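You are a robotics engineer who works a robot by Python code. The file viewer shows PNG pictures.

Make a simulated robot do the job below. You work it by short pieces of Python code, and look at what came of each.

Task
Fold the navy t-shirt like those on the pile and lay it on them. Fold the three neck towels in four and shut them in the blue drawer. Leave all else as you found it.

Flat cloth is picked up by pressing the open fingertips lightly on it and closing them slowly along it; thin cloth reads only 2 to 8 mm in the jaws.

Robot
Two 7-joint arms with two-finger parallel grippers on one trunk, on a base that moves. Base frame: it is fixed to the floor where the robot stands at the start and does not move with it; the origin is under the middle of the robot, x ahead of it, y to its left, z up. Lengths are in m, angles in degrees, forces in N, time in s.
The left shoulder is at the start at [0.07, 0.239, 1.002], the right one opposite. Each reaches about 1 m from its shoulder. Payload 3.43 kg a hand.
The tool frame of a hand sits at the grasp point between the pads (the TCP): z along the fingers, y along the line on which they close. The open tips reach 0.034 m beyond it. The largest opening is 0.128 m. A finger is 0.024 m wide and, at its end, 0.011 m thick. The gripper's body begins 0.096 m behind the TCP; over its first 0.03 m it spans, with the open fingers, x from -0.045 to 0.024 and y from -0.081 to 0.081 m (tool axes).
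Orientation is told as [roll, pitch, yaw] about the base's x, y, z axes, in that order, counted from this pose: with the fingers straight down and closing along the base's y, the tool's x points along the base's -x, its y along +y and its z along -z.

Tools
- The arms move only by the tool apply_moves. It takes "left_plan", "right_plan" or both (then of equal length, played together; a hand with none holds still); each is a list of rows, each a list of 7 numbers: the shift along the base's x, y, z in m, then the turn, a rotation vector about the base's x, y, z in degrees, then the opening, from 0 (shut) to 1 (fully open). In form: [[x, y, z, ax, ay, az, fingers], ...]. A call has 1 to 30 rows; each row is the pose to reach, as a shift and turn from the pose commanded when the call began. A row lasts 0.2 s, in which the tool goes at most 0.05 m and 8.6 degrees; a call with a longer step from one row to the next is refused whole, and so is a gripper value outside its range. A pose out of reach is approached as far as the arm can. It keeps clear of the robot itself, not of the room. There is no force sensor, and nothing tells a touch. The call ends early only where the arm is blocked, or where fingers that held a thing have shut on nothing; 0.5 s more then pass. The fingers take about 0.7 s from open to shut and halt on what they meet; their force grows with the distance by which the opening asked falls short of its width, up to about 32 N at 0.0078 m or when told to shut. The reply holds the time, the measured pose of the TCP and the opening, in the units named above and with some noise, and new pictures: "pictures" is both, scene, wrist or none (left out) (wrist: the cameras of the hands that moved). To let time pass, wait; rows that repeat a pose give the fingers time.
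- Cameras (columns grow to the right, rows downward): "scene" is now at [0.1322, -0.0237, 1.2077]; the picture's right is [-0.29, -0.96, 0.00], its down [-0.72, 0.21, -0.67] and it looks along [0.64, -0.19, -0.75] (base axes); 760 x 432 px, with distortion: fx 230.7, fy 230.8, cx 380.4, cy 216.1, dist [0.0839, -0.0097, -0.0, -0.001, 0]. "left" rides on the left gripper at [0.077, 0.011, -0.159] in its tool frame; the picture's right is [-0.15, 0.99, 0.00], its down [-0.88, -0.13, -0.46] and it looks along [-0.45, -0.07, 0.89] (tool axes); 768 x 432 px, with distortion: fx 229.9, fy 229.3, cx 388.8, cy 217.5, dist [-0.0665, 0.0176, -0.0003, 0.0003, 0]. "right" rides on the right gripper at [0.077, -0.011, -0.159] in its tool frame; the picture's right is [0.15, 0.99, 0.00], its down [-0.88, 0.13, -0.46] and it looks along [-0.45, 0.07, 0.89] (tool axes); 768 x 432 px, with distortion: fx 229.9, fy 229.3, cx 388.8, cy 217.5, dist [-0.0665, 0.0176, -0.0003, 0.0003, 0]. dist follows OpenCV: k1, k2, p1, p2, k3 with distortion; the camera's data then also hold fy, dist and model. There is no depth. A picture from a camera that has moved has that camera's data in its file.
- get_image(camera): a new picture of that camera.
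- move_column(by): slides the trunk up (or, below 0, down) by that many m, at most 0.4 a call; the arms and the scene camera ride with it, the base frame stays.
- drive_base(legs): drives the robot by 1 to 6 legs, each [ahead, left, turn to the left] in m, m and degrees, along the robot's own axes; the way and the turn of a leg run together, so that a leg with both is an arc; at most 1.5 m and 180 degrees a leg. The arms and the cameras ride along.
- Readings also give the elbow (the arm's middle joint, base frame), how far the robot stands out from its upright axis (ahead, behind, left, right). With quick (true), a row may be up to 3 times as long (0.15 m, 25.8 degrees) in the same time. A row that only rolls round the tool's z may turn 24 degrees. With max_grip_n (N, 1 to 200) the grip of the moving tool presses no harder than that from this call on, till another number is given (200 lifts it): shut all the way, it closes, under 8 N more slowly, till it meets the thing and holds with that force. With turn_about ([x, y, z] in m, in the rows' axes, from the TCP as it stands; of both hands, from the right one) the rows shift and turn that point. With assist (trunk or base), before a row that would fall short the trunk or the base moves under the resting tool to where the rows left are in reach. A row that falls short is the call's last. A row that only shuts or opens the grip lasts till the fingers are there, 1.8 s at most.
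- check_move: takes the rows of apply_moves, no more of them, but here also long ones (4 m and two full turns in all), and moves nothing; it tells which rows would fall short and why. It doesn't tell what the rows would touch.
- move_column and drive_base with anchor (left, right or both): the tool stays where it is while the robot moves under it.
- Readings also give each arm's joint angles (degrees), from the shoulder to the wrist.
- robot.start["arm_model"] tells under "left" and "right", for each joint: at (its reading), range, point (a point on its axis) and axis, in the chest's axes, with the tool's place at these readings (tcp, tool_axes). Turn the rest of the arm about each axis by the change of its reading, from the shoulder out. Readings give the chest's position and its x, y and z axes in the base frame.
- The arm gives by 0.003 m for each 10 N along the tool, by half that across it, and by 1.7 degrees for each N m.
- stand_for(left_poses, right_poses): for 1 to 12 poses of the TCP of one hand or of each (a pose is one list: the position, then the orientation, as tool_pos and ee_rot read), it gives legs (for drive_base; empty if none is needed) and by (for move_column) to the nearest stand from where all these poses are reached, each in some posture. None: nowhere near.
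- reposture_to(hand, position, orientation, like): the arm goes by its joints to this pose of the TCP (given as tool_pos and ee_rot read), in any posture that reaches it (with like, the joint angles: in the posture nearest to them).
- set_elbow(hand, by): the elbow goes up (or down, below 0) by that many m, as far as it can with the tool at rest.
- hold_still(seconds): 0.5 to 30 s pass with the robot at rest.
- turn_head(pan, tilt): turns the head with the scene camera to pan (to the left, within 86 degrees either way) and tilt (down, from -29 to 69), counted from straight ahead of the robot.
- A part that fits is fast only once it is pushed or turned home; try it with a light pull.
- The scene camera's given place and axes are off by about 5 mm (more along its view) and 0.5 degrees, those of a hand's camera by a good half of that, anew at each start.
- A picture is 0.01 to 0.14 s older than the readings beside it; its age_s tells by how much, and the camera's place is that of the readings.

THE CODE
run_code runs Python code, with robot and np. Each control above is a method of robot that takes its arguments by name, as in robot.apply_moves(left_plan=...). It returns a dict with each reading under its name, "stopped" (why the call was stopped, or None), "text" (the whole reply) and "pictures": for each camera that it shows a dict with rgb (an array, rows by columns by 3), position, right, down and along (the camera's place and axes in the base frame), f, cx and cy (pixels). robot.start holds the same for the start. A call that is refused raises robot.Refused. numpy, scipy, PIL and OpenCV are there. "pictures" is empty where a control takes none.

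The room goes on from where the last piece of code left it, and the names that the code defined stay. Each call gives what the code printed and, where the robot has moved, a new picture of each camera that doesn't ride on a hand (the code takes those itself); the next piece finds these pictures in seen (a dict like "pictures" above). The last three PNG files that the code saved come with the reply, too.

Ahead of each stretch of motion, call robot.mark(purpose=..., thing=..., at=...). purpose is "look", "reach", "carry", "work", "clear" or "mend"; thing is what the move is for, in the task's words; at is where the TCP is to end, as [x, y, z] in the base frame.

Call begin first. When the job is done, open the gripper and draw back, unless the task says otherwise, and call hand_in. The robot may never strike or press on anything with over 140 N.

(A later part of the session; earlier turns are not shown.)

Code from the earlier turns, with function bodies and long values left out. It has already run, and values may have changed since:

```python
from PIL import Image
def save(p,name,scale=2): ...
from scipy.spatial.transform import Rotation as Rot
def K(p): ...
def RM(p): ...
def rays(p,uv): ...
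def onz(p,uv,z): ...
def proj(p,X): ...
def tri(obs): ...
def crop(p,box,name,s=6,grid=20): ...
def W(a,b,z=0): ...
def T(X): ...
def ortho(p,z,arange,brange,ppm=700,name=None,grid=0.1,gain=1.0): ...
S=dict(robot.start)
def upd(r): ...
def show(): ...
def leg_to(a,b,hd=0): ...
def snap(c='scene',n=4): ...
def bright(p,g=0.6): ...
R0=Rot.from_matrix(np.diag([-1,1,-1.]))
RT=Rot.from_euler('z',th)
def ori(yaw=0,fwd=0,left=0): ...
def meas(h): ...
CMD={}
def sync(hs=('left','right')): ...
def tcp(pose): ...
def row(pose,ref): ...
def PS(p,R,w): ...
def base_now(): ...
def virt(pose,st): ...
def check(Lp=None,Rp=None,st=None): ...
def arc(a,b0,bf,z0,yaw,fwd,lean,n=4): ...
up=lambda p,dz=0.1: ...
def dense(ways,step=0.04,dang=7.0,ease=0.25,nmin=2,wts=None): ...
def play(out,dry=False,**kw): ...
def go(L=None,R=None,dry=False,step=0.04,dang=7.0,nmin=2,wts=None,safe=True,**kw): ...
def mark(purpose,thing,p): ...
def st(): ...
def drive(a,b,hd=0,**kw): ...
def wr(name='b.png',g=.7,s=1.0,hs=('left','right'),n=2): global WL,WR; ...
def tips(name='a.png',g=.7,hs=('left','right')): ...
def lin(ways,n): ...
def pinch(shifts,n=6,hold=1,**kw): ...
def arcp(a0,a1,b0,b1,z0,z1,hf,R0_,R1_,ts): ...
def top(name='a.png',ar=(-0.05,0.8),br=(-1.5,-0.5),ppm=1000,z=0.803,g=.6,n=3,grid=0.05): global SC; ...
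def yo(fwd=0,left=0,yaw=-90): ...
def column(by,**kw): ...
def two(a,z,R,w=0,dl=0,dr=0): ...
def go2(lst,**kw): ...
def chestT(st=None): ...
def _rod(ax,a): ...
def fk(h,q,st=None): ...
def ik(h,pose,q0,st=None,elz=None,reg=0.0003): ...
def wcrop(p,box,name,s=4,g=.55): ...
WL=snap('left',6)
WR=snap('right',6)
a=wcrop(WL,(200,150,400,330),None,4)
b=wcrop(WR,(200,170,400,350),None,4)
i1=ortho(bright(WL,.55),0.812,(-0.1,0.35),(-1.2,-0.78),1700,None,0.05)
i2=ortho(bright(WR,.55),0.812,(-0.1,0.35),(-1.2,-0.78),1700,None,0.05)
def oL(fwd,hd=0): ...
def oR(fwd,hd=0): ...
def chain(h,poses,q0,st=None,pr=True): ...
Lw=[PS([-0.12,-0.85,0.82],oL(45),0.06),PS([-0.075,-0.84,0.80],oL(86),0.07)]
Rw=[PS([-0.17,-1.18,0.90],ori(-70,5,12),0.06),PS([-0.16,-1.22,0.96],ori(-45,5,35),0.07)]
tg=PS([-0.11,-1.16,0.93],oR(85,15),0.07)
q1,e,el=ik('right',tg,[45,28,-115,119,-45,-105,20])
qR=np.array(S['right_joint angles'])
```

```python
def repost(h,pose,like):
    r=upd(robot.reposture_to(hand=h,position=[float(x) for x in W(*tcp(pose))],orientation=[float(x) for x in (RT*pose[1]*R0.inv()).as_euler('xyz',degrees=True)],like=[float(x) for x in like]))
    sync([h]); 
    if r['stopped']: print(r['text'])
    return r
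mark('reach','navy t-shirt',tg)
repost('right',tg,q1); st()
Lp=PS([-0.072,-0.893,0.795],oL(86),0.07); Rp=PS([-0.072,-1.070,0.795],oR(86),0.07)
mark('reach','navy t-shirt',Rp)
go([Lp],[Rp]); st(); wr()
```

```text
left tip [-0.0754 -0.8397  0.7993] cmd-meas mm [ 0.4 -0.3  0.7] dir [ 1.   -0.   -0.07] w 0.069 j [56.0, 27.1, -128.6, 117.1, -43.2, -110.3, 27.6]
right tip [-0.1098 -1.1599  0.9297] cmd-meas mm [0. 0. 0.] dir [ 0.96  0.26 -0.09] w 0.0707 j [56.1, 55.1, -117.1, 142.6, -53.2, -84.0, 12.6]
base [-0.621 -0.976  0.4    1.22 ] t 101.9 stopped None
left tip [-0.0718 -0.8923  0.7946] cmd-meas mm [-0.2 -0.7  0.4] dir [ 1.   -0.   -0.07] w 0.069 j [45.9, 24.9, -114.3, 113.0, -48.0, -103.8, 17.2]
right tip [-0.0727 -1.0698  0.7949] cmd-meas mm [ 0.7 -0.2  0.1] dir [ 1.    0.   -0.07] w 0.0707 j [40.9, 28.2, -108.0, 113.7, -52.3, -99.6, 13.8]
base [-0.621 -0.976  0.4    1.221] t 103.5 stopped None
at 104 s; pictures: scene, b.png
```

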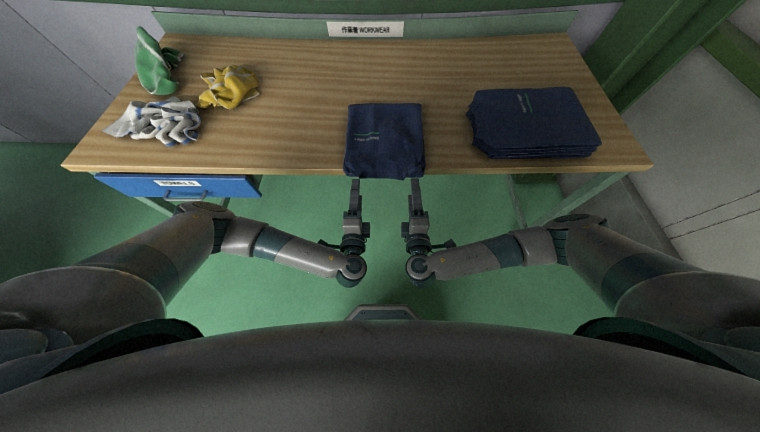

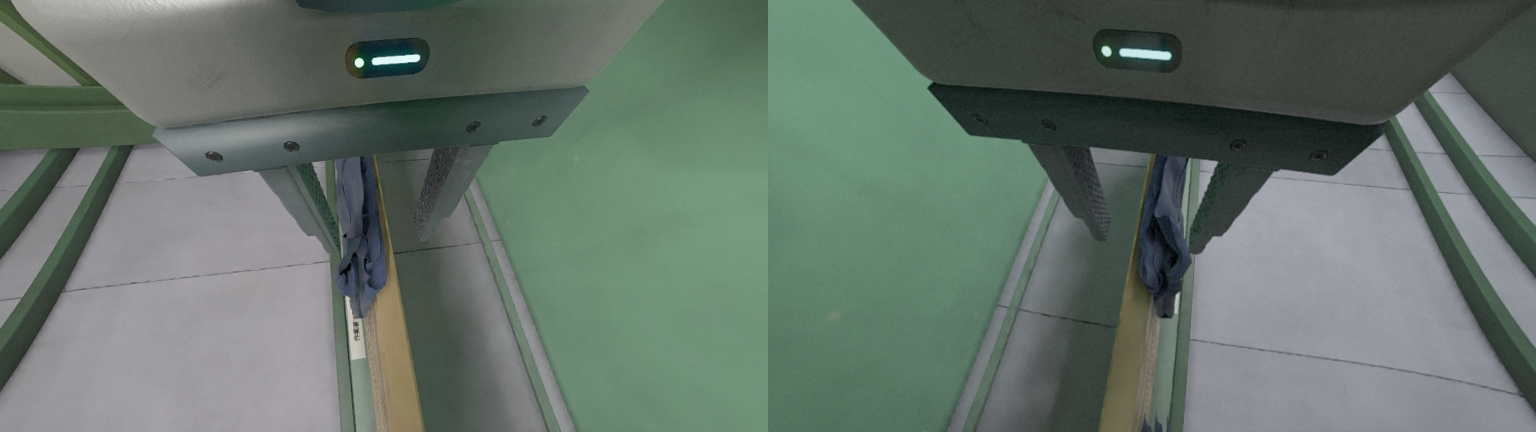

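```python
mark('reach','navy t-shirt',PS([-0.007,-0.893,0.806],oL(86),0))
go([PS([-0.055,-0.893,0.806],oL(86),0.085),PS([-0.007,-0.893,0.806],oL(86),0.085)],[PS([-0.055,-1.07,0.806],oR(86),0.085),PS([-0.007,-1.07,0.806],oR(86),0.085)],step=0.02); st()
pinch({'left':[0,0,0.002],'right':[0,0,0.002]},n=5); st(); wr(); tips()
```

```text
left tip [-0.0078 -0.8935  0.8065] cmd-meas mm [ 0.8  0.5 -0.5] dir [ 1.   -0.   -0.07] w 0.085 j [47.5, 25.9, -107.0, 108.7, -44.7, -94.9, 16.4]
right tip [-0.0076 -1.07    0.8067] cmd-meas mm [ 0.6 -0.  -0.7] dir [ 1.    0.   -0.07] w 0.0848 j [45.6, 28.3, -104.6, 109.7, -46.3, -93.2, 15.4]
base [-0.621 -0.976  0.4    1.22 ] t 105.7 stopped None
left tip [-0.0076 -0.8932  0.808 ] cmd-meas mm [ 0.6  0.2 -0. ] dir [ 1.   -0.   -0.07] w 0.0073 j [47.6, 26.0, -106.8, 109.2, -44.3, -94.8, 16.0]
right tip [-0.0077 -1.0701  0.8081] cmd-meas mm [ 0.7  0.1 -0.1] dir [ 1.    0.   -0.07] w 0.0075 j [45.6, 28.4, -104.4, 110.1, -46.1, -93.1, 15.0]
base [-0.621 -0.976  0.4    1.22 ] t 113.3 stopped None
at 113 s; pictures: scene, b.png, a.png
```

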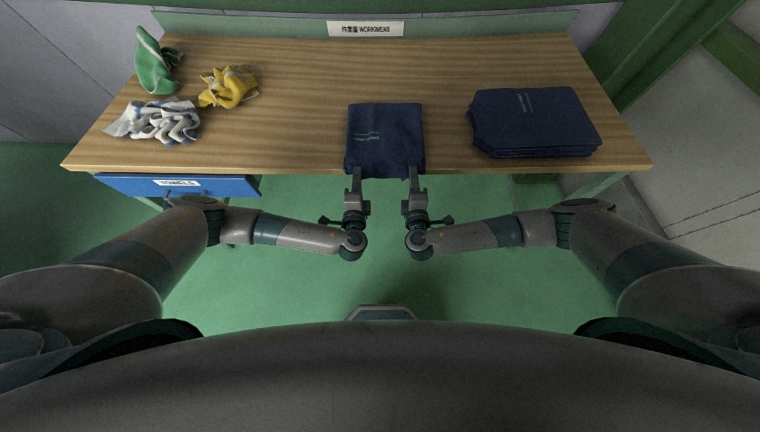

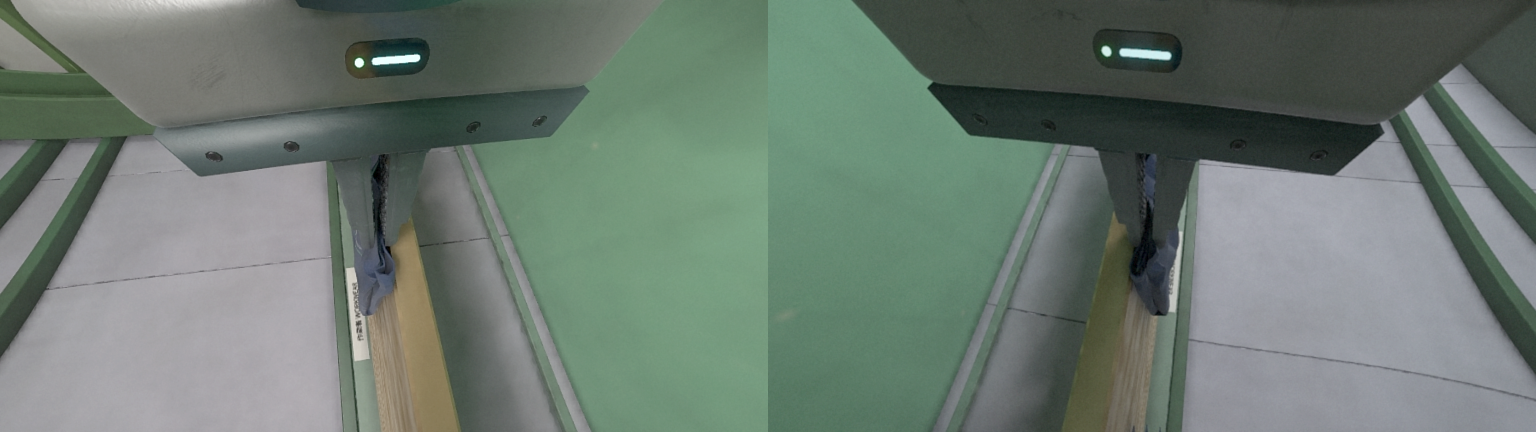

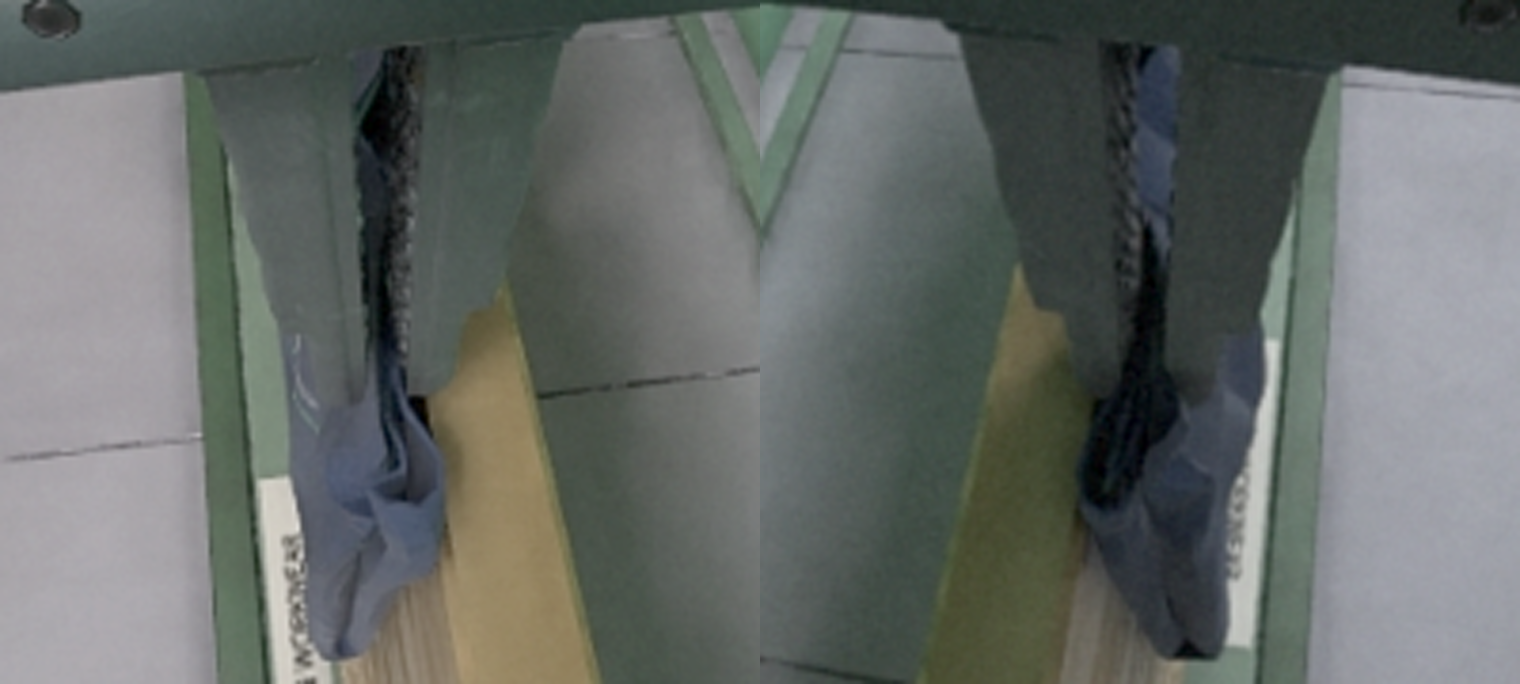

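```python
HW=0.0885
def pair(a,b,z,fwd,hd,w=0,hw=None):
    hw=HW if hw is None else hw
    d=np.array([-np.sin(np.radians(hd)),np.cos(np.radians(hd)),0])*hw
    return PS(np.array([a,b,z])+d,oL(fwd,hd),w),PS(np.array([a,b,z])-d,oR(fwd,hd),w)
lift=[pair(0.0,-0.9815,0.85,80,0),pair(0.06,-0.9815,0.96,68,0),pair(0.11,-0.9815,1.08,55,0),pair(0.12,-0.9815,1.20,45,0)]
go2(lift,dry=True)
for stn in [(-0.36,-1.05,-35,1.22),(-0.36,-1.0,-45,1.22),(-0.33,-1.0,-55,1.22),(-0.40,-1.05,-45,1.22),(-0.36,-1.0,-45,1.30)]:
    a0=stn[0]+0.74*np.cos(np.radians(stn[2])); b0=stn[1]+0.74*np.sin(np.radians(stn[2]))
    pre=[pair(stn[0]+(p[0][0][0]+0.621)*np.cos(np.radians(stn[2])),stn[1]+(p[0][0][0]+0.621)*np.sin(np.radians(stn[2])),p[0][0][2]+stn[3]-1.22,f,stn[2]) for p,f in zip(lift,(80,68,55,45))]
    lay=[pair(0.172,-1.61,1.20,30,-90),pair(0.172,-1.60,1.15,30,-90),pair(0.172,-1.47,1.0,36,-90),pair(0.172,-1.324,0.865,42,-90),pair(0.172,-1.26,0.87,35,-90)]
    sq=pre+lay
    print(stn,round(a0,2),round(b0,2),check([x[0] for x in sq],[x[1] for x in sq],stn)['text'][:300])
```

```text
12 rows: every row is in reach
(-0.36, -1.05, -35, 1.22) 0.25 -1.47 every row is in reach
(-0.36, -1.0, -45, 1.22) 0.16 -1.52 every row is in reach
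(-0.33, -1.0, -55, 1.22) 0.09 -1.61 right hand would fall short: row 9 (row 9: the arm would meet the robot's body; short by 0.008 m and 1.0 degrees; no clear posture reaches the last pose from here; it does with the base 0.0 m ahead and 0.1 to the left; it does with the tool turned by [-6.0, 12.0, -6.0] degrees about the base axes; w
(-0.4, -1.05, -45, 1.22) 0.12 -1.57 right hand would fall short: row 9 (row 9: joint 2, 6 at its end (1 is at the shoulder); short by 0.022 m and 2.0 degrees; no clear posture reaches the last pose from here; it does with the base 0.071 m ahead and 0.071 to the left; it does with the tool turned by [5.0, 14.0, 0.0] degrees about the b
(-0.36, -1.0, -45, 1.3) 0.16 -1.52 every row is in reach
at 113 s; pictures: scene
```

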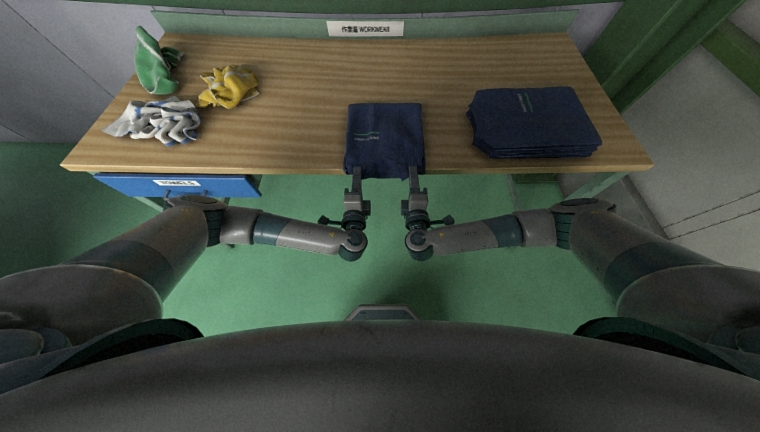

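```python
lift=[pair(0.0,-0.9815,0.85,80,0),pair(0.05,-0.9815,0.95,66,0),pair(0.11,-0.9815,1.05,52,0),pair(0.13,-0.9815,1.13,42,0)]
mark('carry','navy t-shirt',lift[-1][0])
go2(lift,step=0.035); column(0.08); st(); show(); wr()
```

```text
left tip [ 0.1307 -0.8932  1.2089] cmd-meas mm [0. 0. 0.] dir [ 0.67  0.   -0.74] w 0.0071 j [87.7, 23.8, -69.3, 103.0, 50.7, -97.5, -21.4]
right tip [ 0.1314 -1.07    1.2091] cmd-meas mm [0. 0. 0.] dir [ 0.67 -0.   -0.74] w 0.0073 j [86.3, 25.5, -67.3, 104.1, 50.1, -98.3, -23.0]
base [-0.621 -0.976  0.4    1.303] t 118.1 stopped None
left T [ 0.108  -0.8932  1.2342] rot [41.9, 0.1, -67.0] w 0.0071 j [87.7, 23.8, -69.3, 103.0, 50.7, -97.5, -21.4] elb [-0.1501 -0.5892  1.298 ]
right T [ 0.1086 -1.07    1.2344] rot [-42.0, 0.2, 113.2] w 0.0073 j [86.3, 25.5, -67.3, 104.1, 50.1, -98.3, -23.0] elb [-0.1503 -1.3702  1.29  ]
base [-0.6208 -0.9762] hd 0.4 chest z 1.3029 t 118.1 stopped None
at 119 s; pictures: scene, b.png
```

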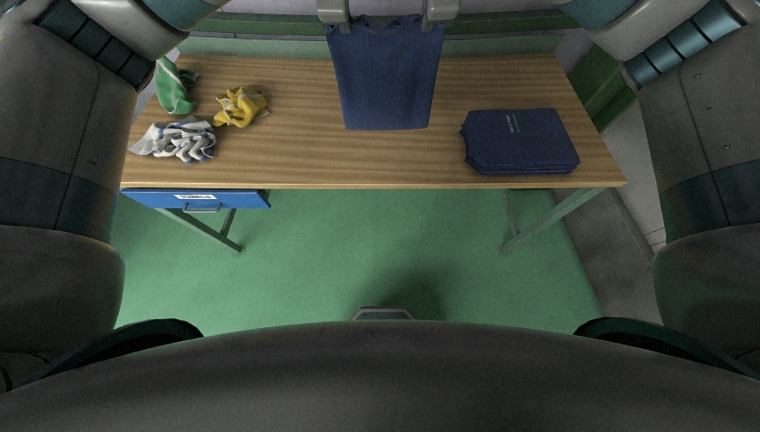

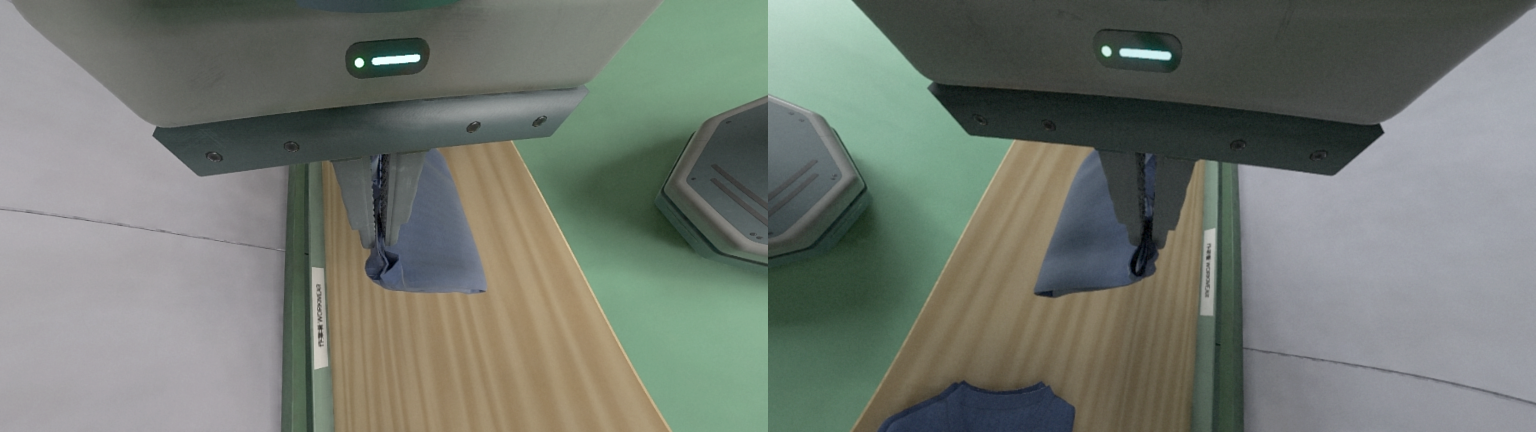

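```python
hang=pair(0.172,-1.61,1.20,32,-90)
mark('carry','navy t-shirt',hang[0])
drive(-0.36,-1.0,-44); st()
c=(CMD['left'][0]+CMD['right'][0])/2
sq=[pair((c[0]+0.172)/2,(c[1]-1.61)/2,1.205,37,-67),hang]
go2(sq,step=0.03,dang=5.5); st(); wr()
SC=snap('scene',3); save(bright(SC,.6),'a.png')
```

```text
left tip [ 0.2439 -1.4535  1.2114] cmd-meas mm [0. 0. 0.] dir [ 0.49 -0.46 -0.74] w 0.007 j [87.8, 23.8, -69.2, 103.1, 50.8, -97.7, -21.2]
right tip [ 0.1221 -1.5815  1.2118] cmd-meas mm [0. 0. 0.] dir [ 0.49 -0.46 -0.74] w 0.0071 j [86.4, 25.5, -67.2, 104.3, 50.3, -98.5, -22.9]
base [ -0.358  -0.998 -43.2     1.303] t 121.1 stopped None
left tip [ 0.2618 -1.6119  1.1989] cmd-meas mm [-1.3  1.9  1.1] dir [ 0.   -0.53 -0.85] w 0.007 j [91.5, 6.6, -65.1, 48.5, 77.4, -77.7, -96.9]
right tip [ 0.0838 -1.6117  1.1987] cmd-meas mm [-0.3  1.7  1.3] dir [-0.   -0.53 -0.85] w 0.0071 j [103.4, 17.5, -91.1, 84.3, 72.0, -106.0, 18.6]
base [ -0.358  -0.998 -43.2     1.304] t 125.2 stopped None
at 129 s; pictures: scene, b.png, a.png
```

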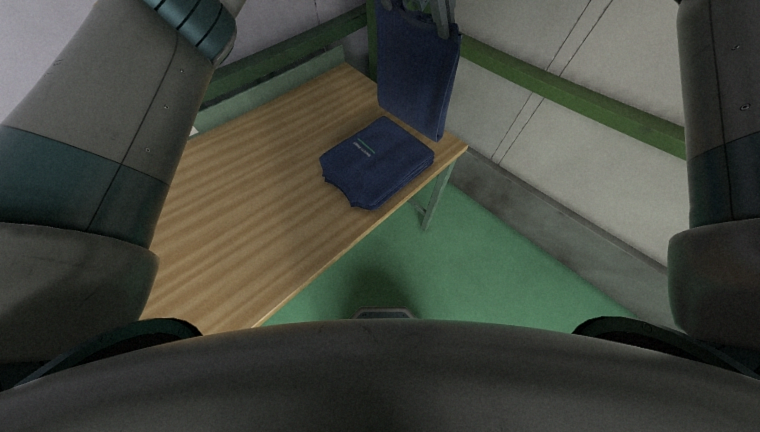

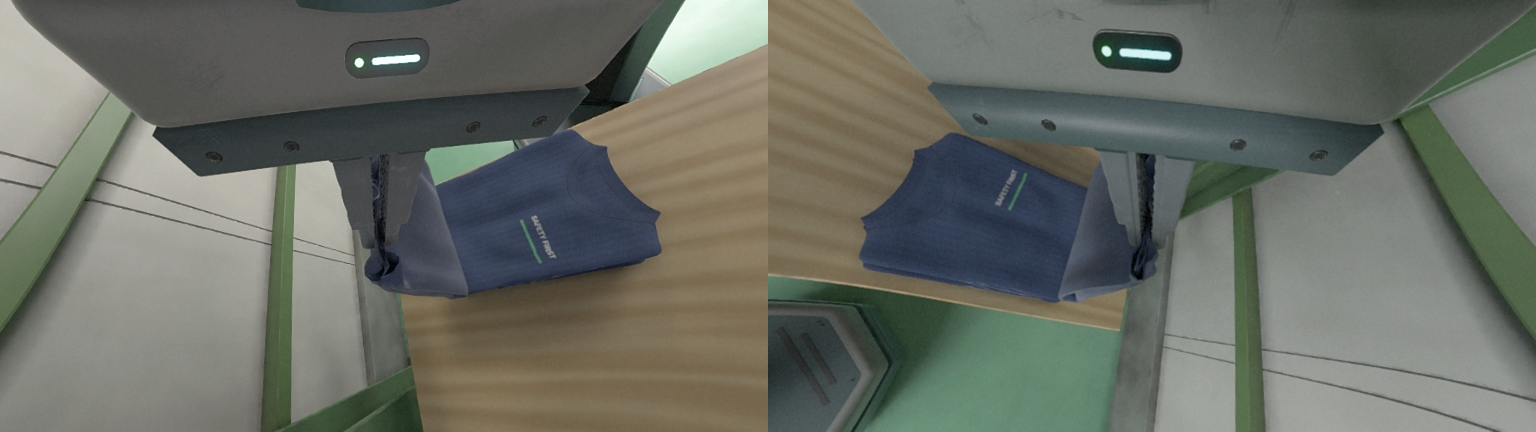

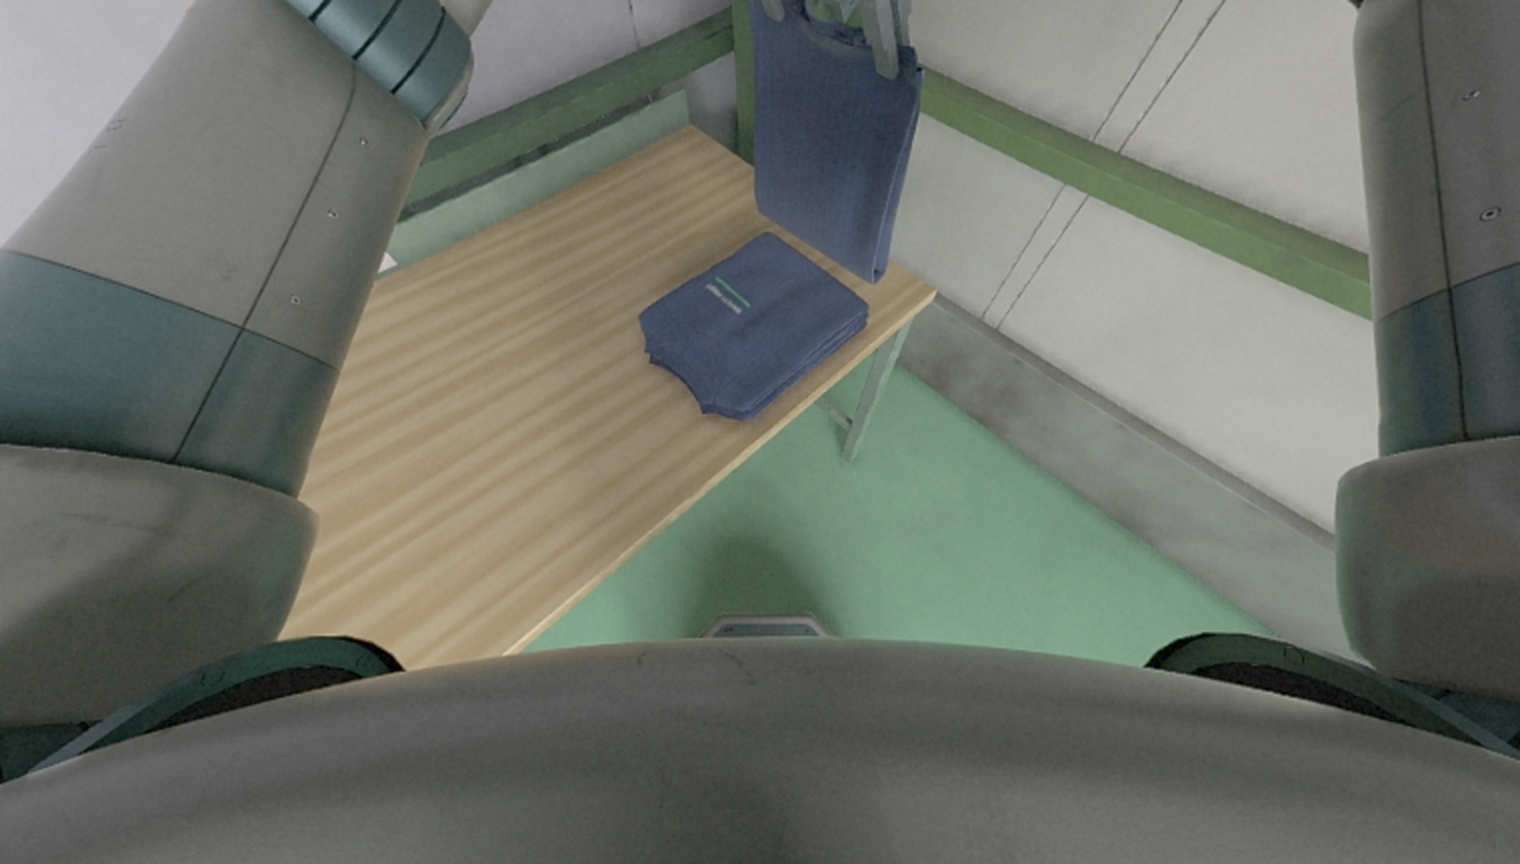

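```python
def W2(uv): return (767-uv[0],431-uv[1])   # upright wrist picture -> raw pixel
def triT(obs):
    X,e=tri(obs); return T(X).round(4),[tuple(x) for x in e]
print('near low corner',triT([(SC,(438,141)),(WR,W2((1063-768,299)))]))
print('far low corner',triT([(SC,(378.5,105)),(WL,W2((467,294)))]))
print('green far',triT([(WL,W2((541,262))),(WR,W2((1025-768,174))),(SC,(358,139))]))
print('green near',triT([(WL,W2((521,220))),(WR,W2((1010-768,209))),(SC,(375,153))]))
i1=ortho(bright(WL,.55),0.84,(-0.05,0.42),(-1.75,-1.2),1400,None,0.05)
i2=ortho(bright(WR,.55),0.84,(-0.05,0.42),(-1.75,-1.2),1400,None,0.05)
Image.fromarray(np.hstack([i1,i2])).save('c.png')
```

```text
near low corner (array([ 0.0284, -1.6192,  0.9201]), [(np.float64(-1.5), np.float64(-0.2)), (np.float64(-0.8), np.float64(-2.6))])
far low corner (array([ 0.3036, -1.6086,  0.9067]), [(np.float64(-0.9), np.float64(0.2)), (np.float64(1.8), np.float64(0.7))])
green far (array([ 0.2723, -1.4709,  0.856 ]), [(np.float64(2.9), np.float64(1.0)), (np.float64(-0.1), np.float64(-0.1)), (np.float64(-1.4), np.float64(0.1))])
green near (array([ 0.1832, -1.4729,  0.8522]), [(np.float64(2.9), np.float64(0.5)), (np.float64(0.3), np.float64(-0.8)), (np.float64(-1.8), np.float64(-0.0))])
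at 129 s; pictures: c.png
```

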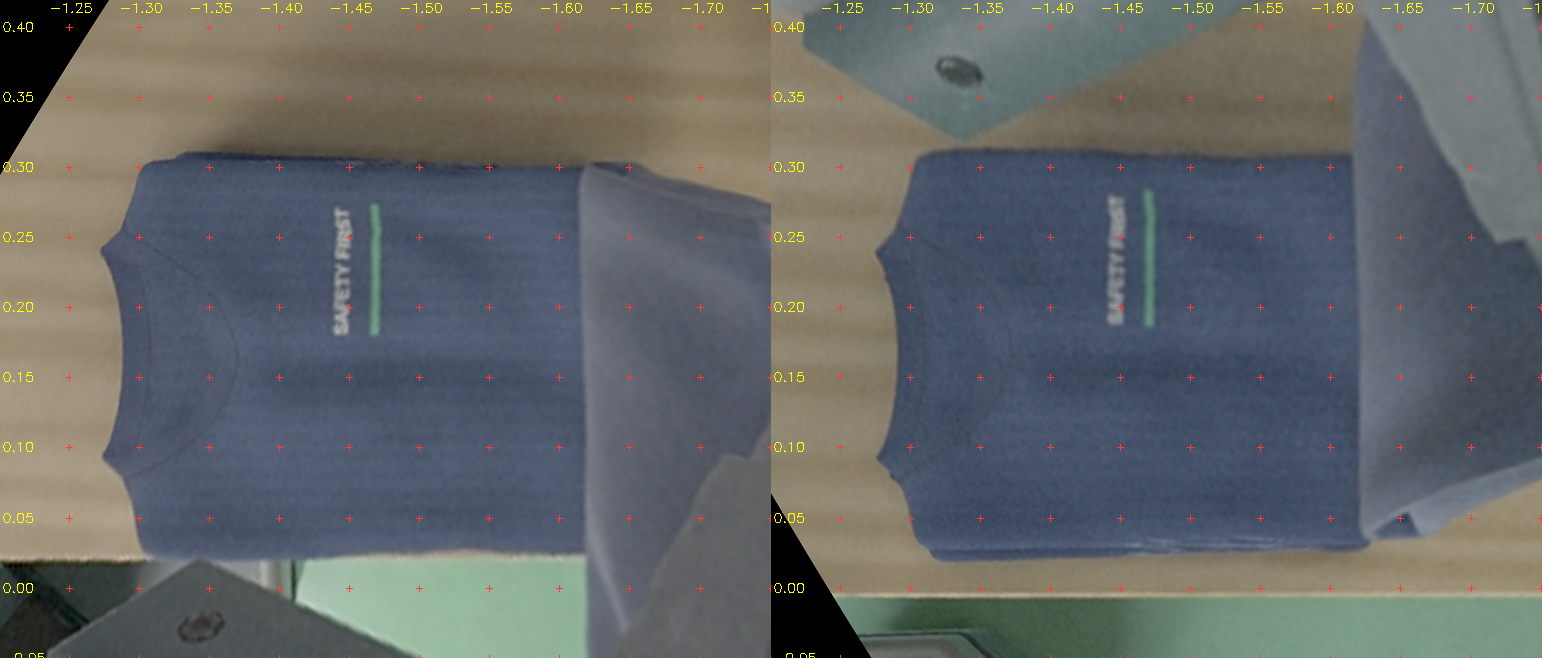

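```python
A=0.169
sq=[pair(A,-1.63,1.17,32,-90),pair(A,-1.595,1.14,33,-90),pair(A,-1.49,1.075,36,-90),pair(A,-1.39,0.975,40,-90),pair(A,-1.335,0.90,43,-90)]
go2(sq,dry=True)
mark('carry','navy t-shirt',sq[-1][0])
go2(sq,step=0.028); st(); wr()
SC=snap('scene',3); crop(bright(SC,.6),(280,80,480,230),'a.png',6,0)
i1=ortho(bright(WL,.55),0.855,(-0.05,0.42),(-1.75,-1.2),1400,None,0.05)
i2=ortho(bright(WR,.55),0.855,(-0.05,0.42),(-1.75,-1.2),1400,None,0.05)
Image.fromarray(np.hstack([i1,i2])).save('c.png')
```

```text
12 rows: every row is in reach
left tip [ 0.2583 -1.3365  0.8991] cmd-meas mm [-0.8  1.5  0.9] dir [-0.   -0.68 -0.73] w 0.007 j [49.9, 49.2, -65.4, 104.1, 61.2, -45.9, -86.3]
right tip [ 0.0812 -1.3362  0.8985] cmd-meas mm [-0.7  1.2  1.5] dir [-0.   -0.68 -0.73] w 0.0071 j [85.9, -14.2, -119.2, 90.6, 67.2, -101.0, 66.5]
base [ -0.358  -0.998 -43.2     1.305] t 133.8 stopped None
at 134 s; pictures: scene, b.png, a.png, c.png
```

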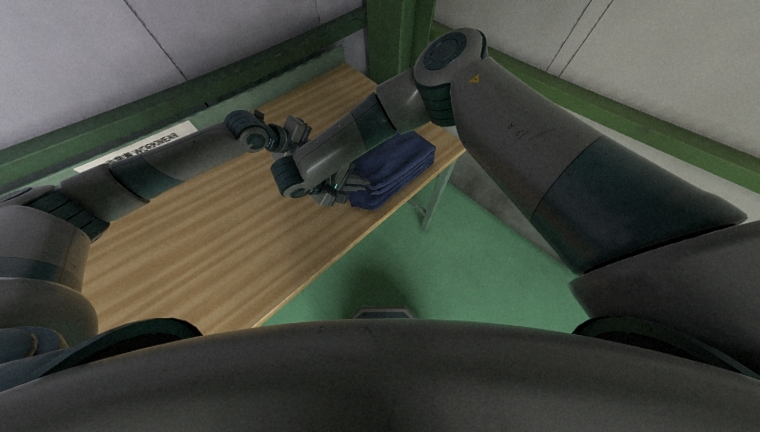

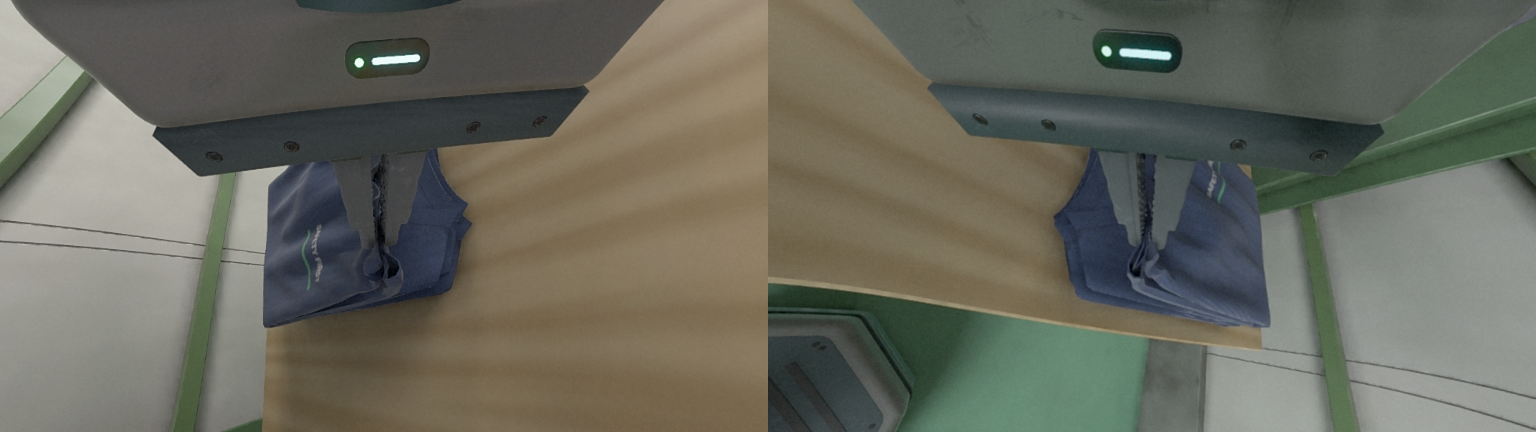

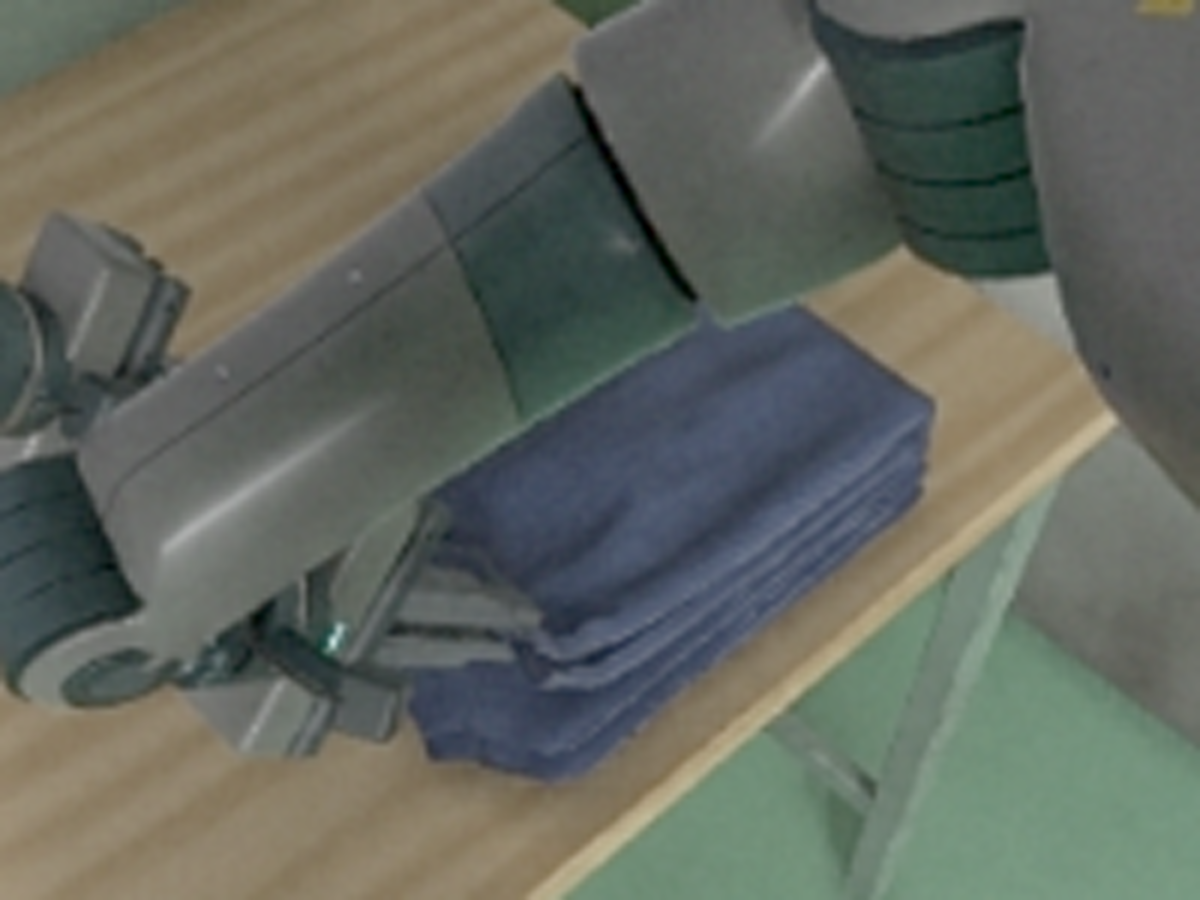

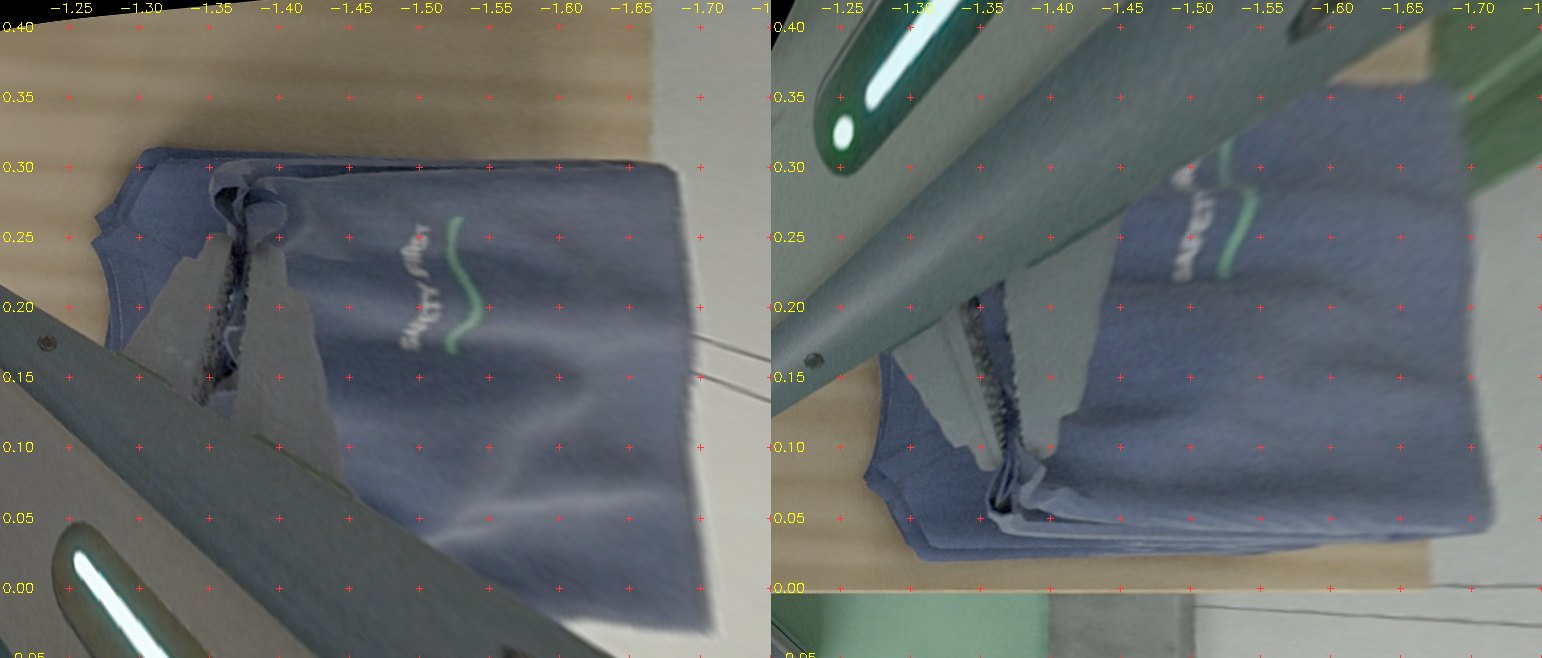

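```python
sq=[pair(A,-1.320,0.868,43,-90,0,0.091)]
mark('carry','navy t-shirt',sq[-1][0])
go2(sq,step=0.02)
sq=[pair(A,-1.321,0.871,40,-90,0.026,0.091),pair(A,-1.25,0.868,30,-90,0.03,0.095),pair(A,-1.20,0.93,25,-85,0.04,0.11)]
go2(sq,dry=True)
mark('clear','navy t-shirt',sq[-1][0])
go2(sq,wts=[2.5,2,1]); st(); wr()
SC=snap('scene',3); crop(bright(SC,.6),(280,80,480,230),'a.png',6,0)
```

```text
5 rows: every row is in reach
left tip [ 0.2795 -1.1922  0.9294] cmd-meas mm [-0.9  1.8  0.6] dir [ 0.04 -0.42 -0.91] w 0.0403 j [55.6, 62.0, -66.0, 114.9, 69.2, -65.2, -81.5]
right tip [ 0.0602 -1.2114  0.9286] cmd-meas mm [-0.8  1.8  1.4] dir [ 0.03 -0.42 -0.91] w 0.041 j [86.0, -14.5, -106.8, 100.2, 73.8, -98.4, 68.3]
base [ -0.358  -0.998 -43.2     1.303] t 138.8 stopped None
at 139 s; pictures: scene, b.png, a.png
```

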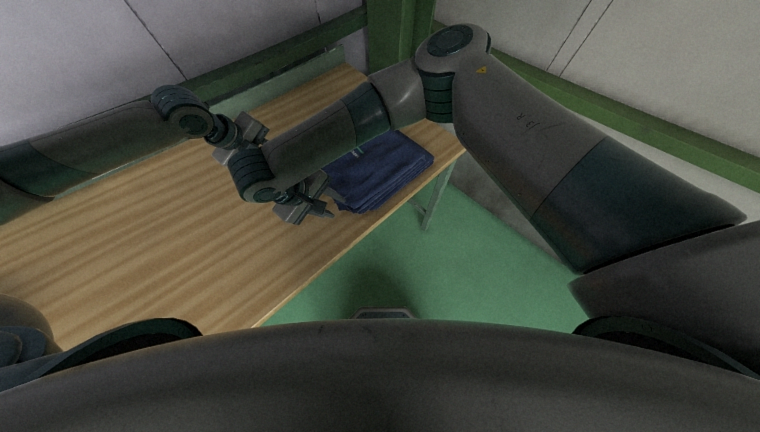

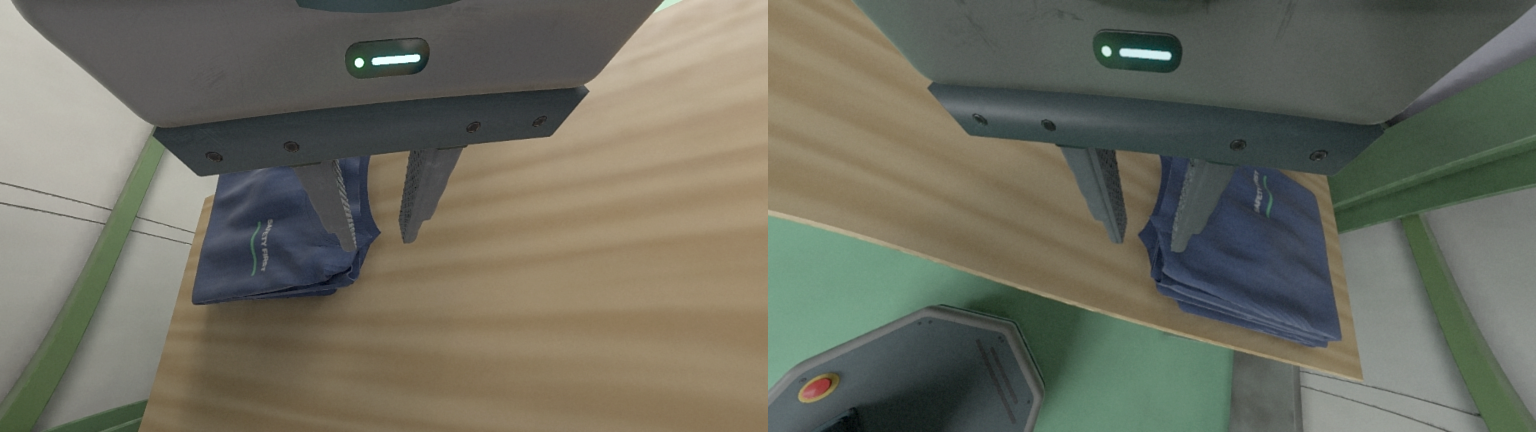

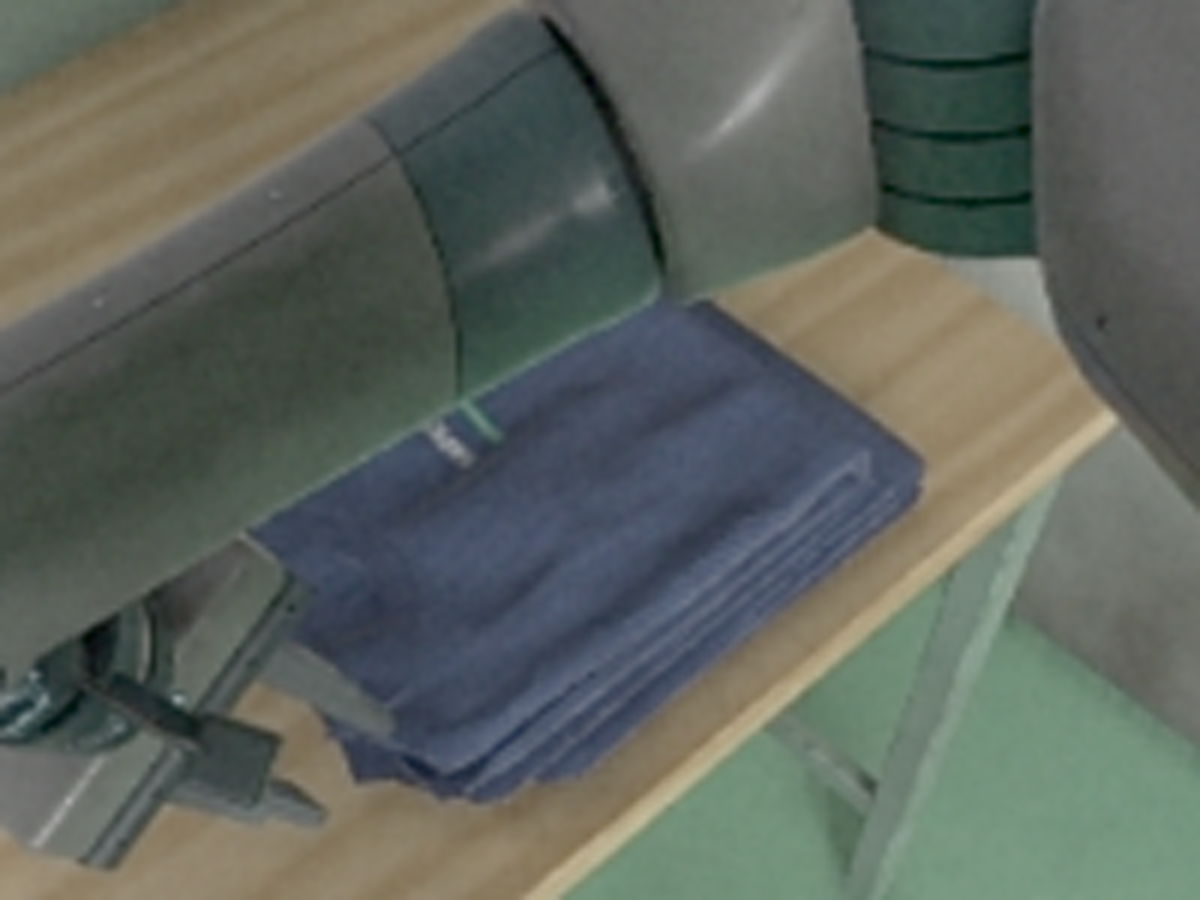

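```python
WL=snap('left',5);WR=snap('right',5)
a=wcrop(WL,(180,150,400,320),None,3.6);b=wcrop(WR,(360,150,600,360),None,3.2)
im=np.zeros((680,1570,3),np.uint8); im[:a.shape[0],:a.shape[1]]=a; im[:b.shape[0],800:800+b.shape[1]]=b; Image.fromarray(im).save('a.png')
i1=ortho(bright(WL,.55),0.865,(-0.05,0.42),(-1.72,-1.17),1400,None,0.05)
i2=ortho(bright(WR,.55),0.865,(-0.05,0.42),(-1.72,-1.17),1400,None,0.05)
Image.fromarray(np.hstack([i1,i2])).save('c.png')
print('green near',triT([(WL,W2((257,221))),(WR,W2((1268-768,217))),(SC,(363,153))]))
```

```text
green near (array([ 0.1911, -1.4268,  0.8804]), [(np.float64(-0.4), np.float64(-0.1)), (np.float64(-0.2), np.float64(-1.6)), (np.float64(-0.6), np.float64(-0.5))])
at 139 s; pictures: a.png, c.png
```

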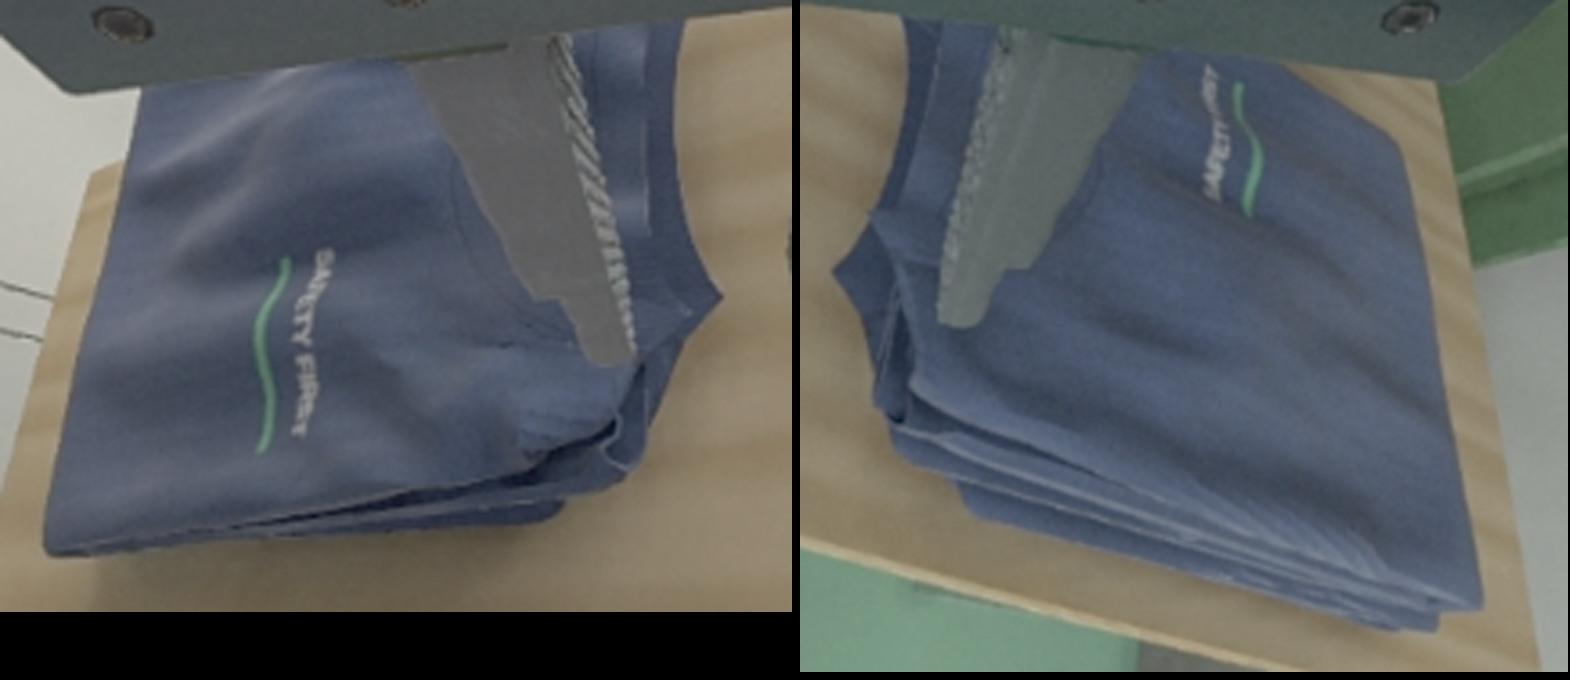

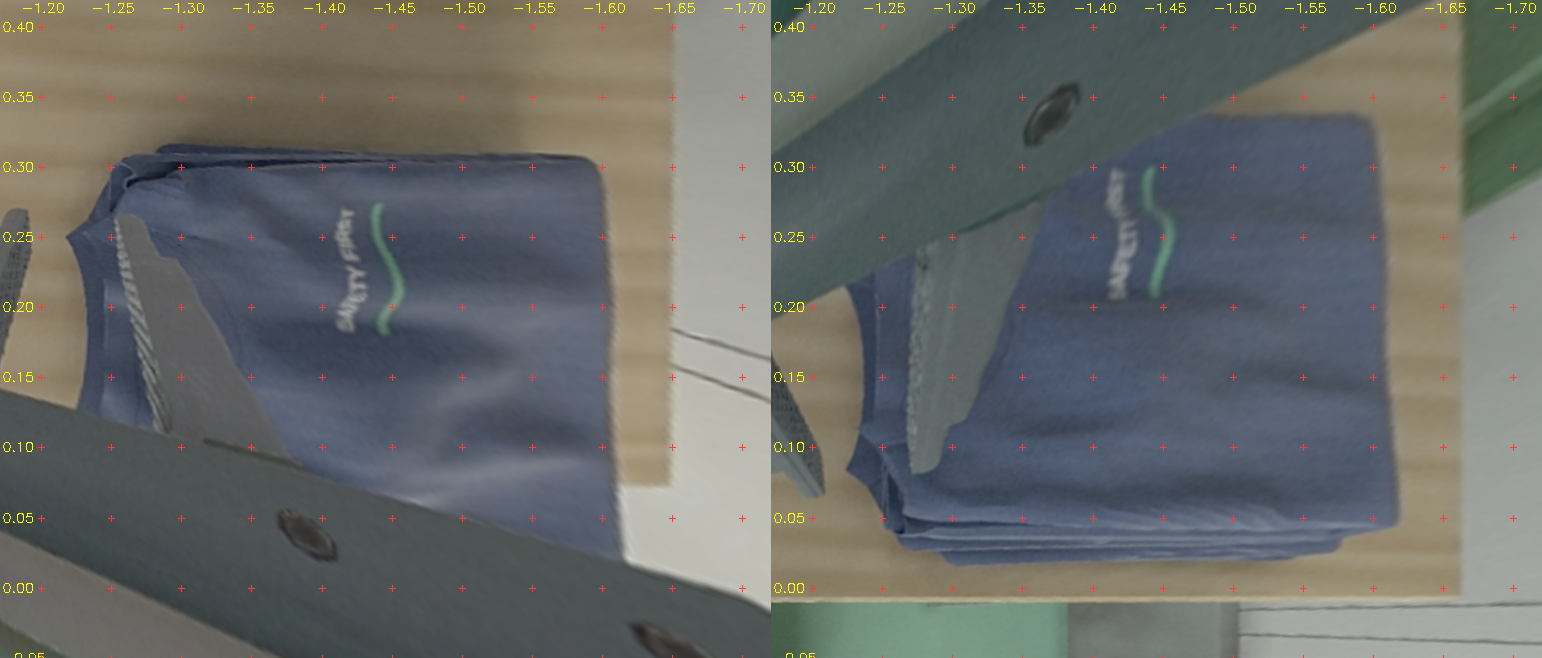

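```python
Lp=PS([0.30,-1.30,1.03],oL(15,-80),0.04); Rp=PS([-0.04,-1.42,1.0],ori(20,25,0),0.04)
go([Lp],[Rp],dry=True)
mark('look','navy t-shirt',Lp)
go([Lp],[Rp]); st(); wr(n=4)
SC=snap('scene',6); crop(bright(SC,.55),(295,100,455,230),'a.png',8,0)
i1=ortho(bright(WL,.55),0.85,(-0.05,0.42),(-1.72,-1.17),1400,None,0.05)
i2=ortho(bright(WR,.55),0.85,(-0.05,0.42),(-1.72,-1.17),1400,None,0.05)
Image.fromarray(np.hstack([i1,i2])).save('c.png')
```

```text
7 rows: every row is in reach
left tip [ 0.3006 -1.3021  1.0291] cmd-meas mm [-0.6  2.1  0.9] dir [ 0.04 -0.25 -0.97] w 0.0403 j [74.2, 42.7, -67.5, 97.4, 76.1, -88.2, -75.8]
right tip [-0.0401 -1.4227  0.999 ] cmd-meas mm [0.1 2.7 1. ] dir [ 0.42  0.   -0.91] w 0.041 j [93.2, 41.7, -104.9, 132.8, 62.3, -63.4, 34.9]
base [ -0.358  -0.998 -43.2     1.303] t 141.2 stopped None
at 141 s; pictures: scene, b.png, a.png, c.png
```

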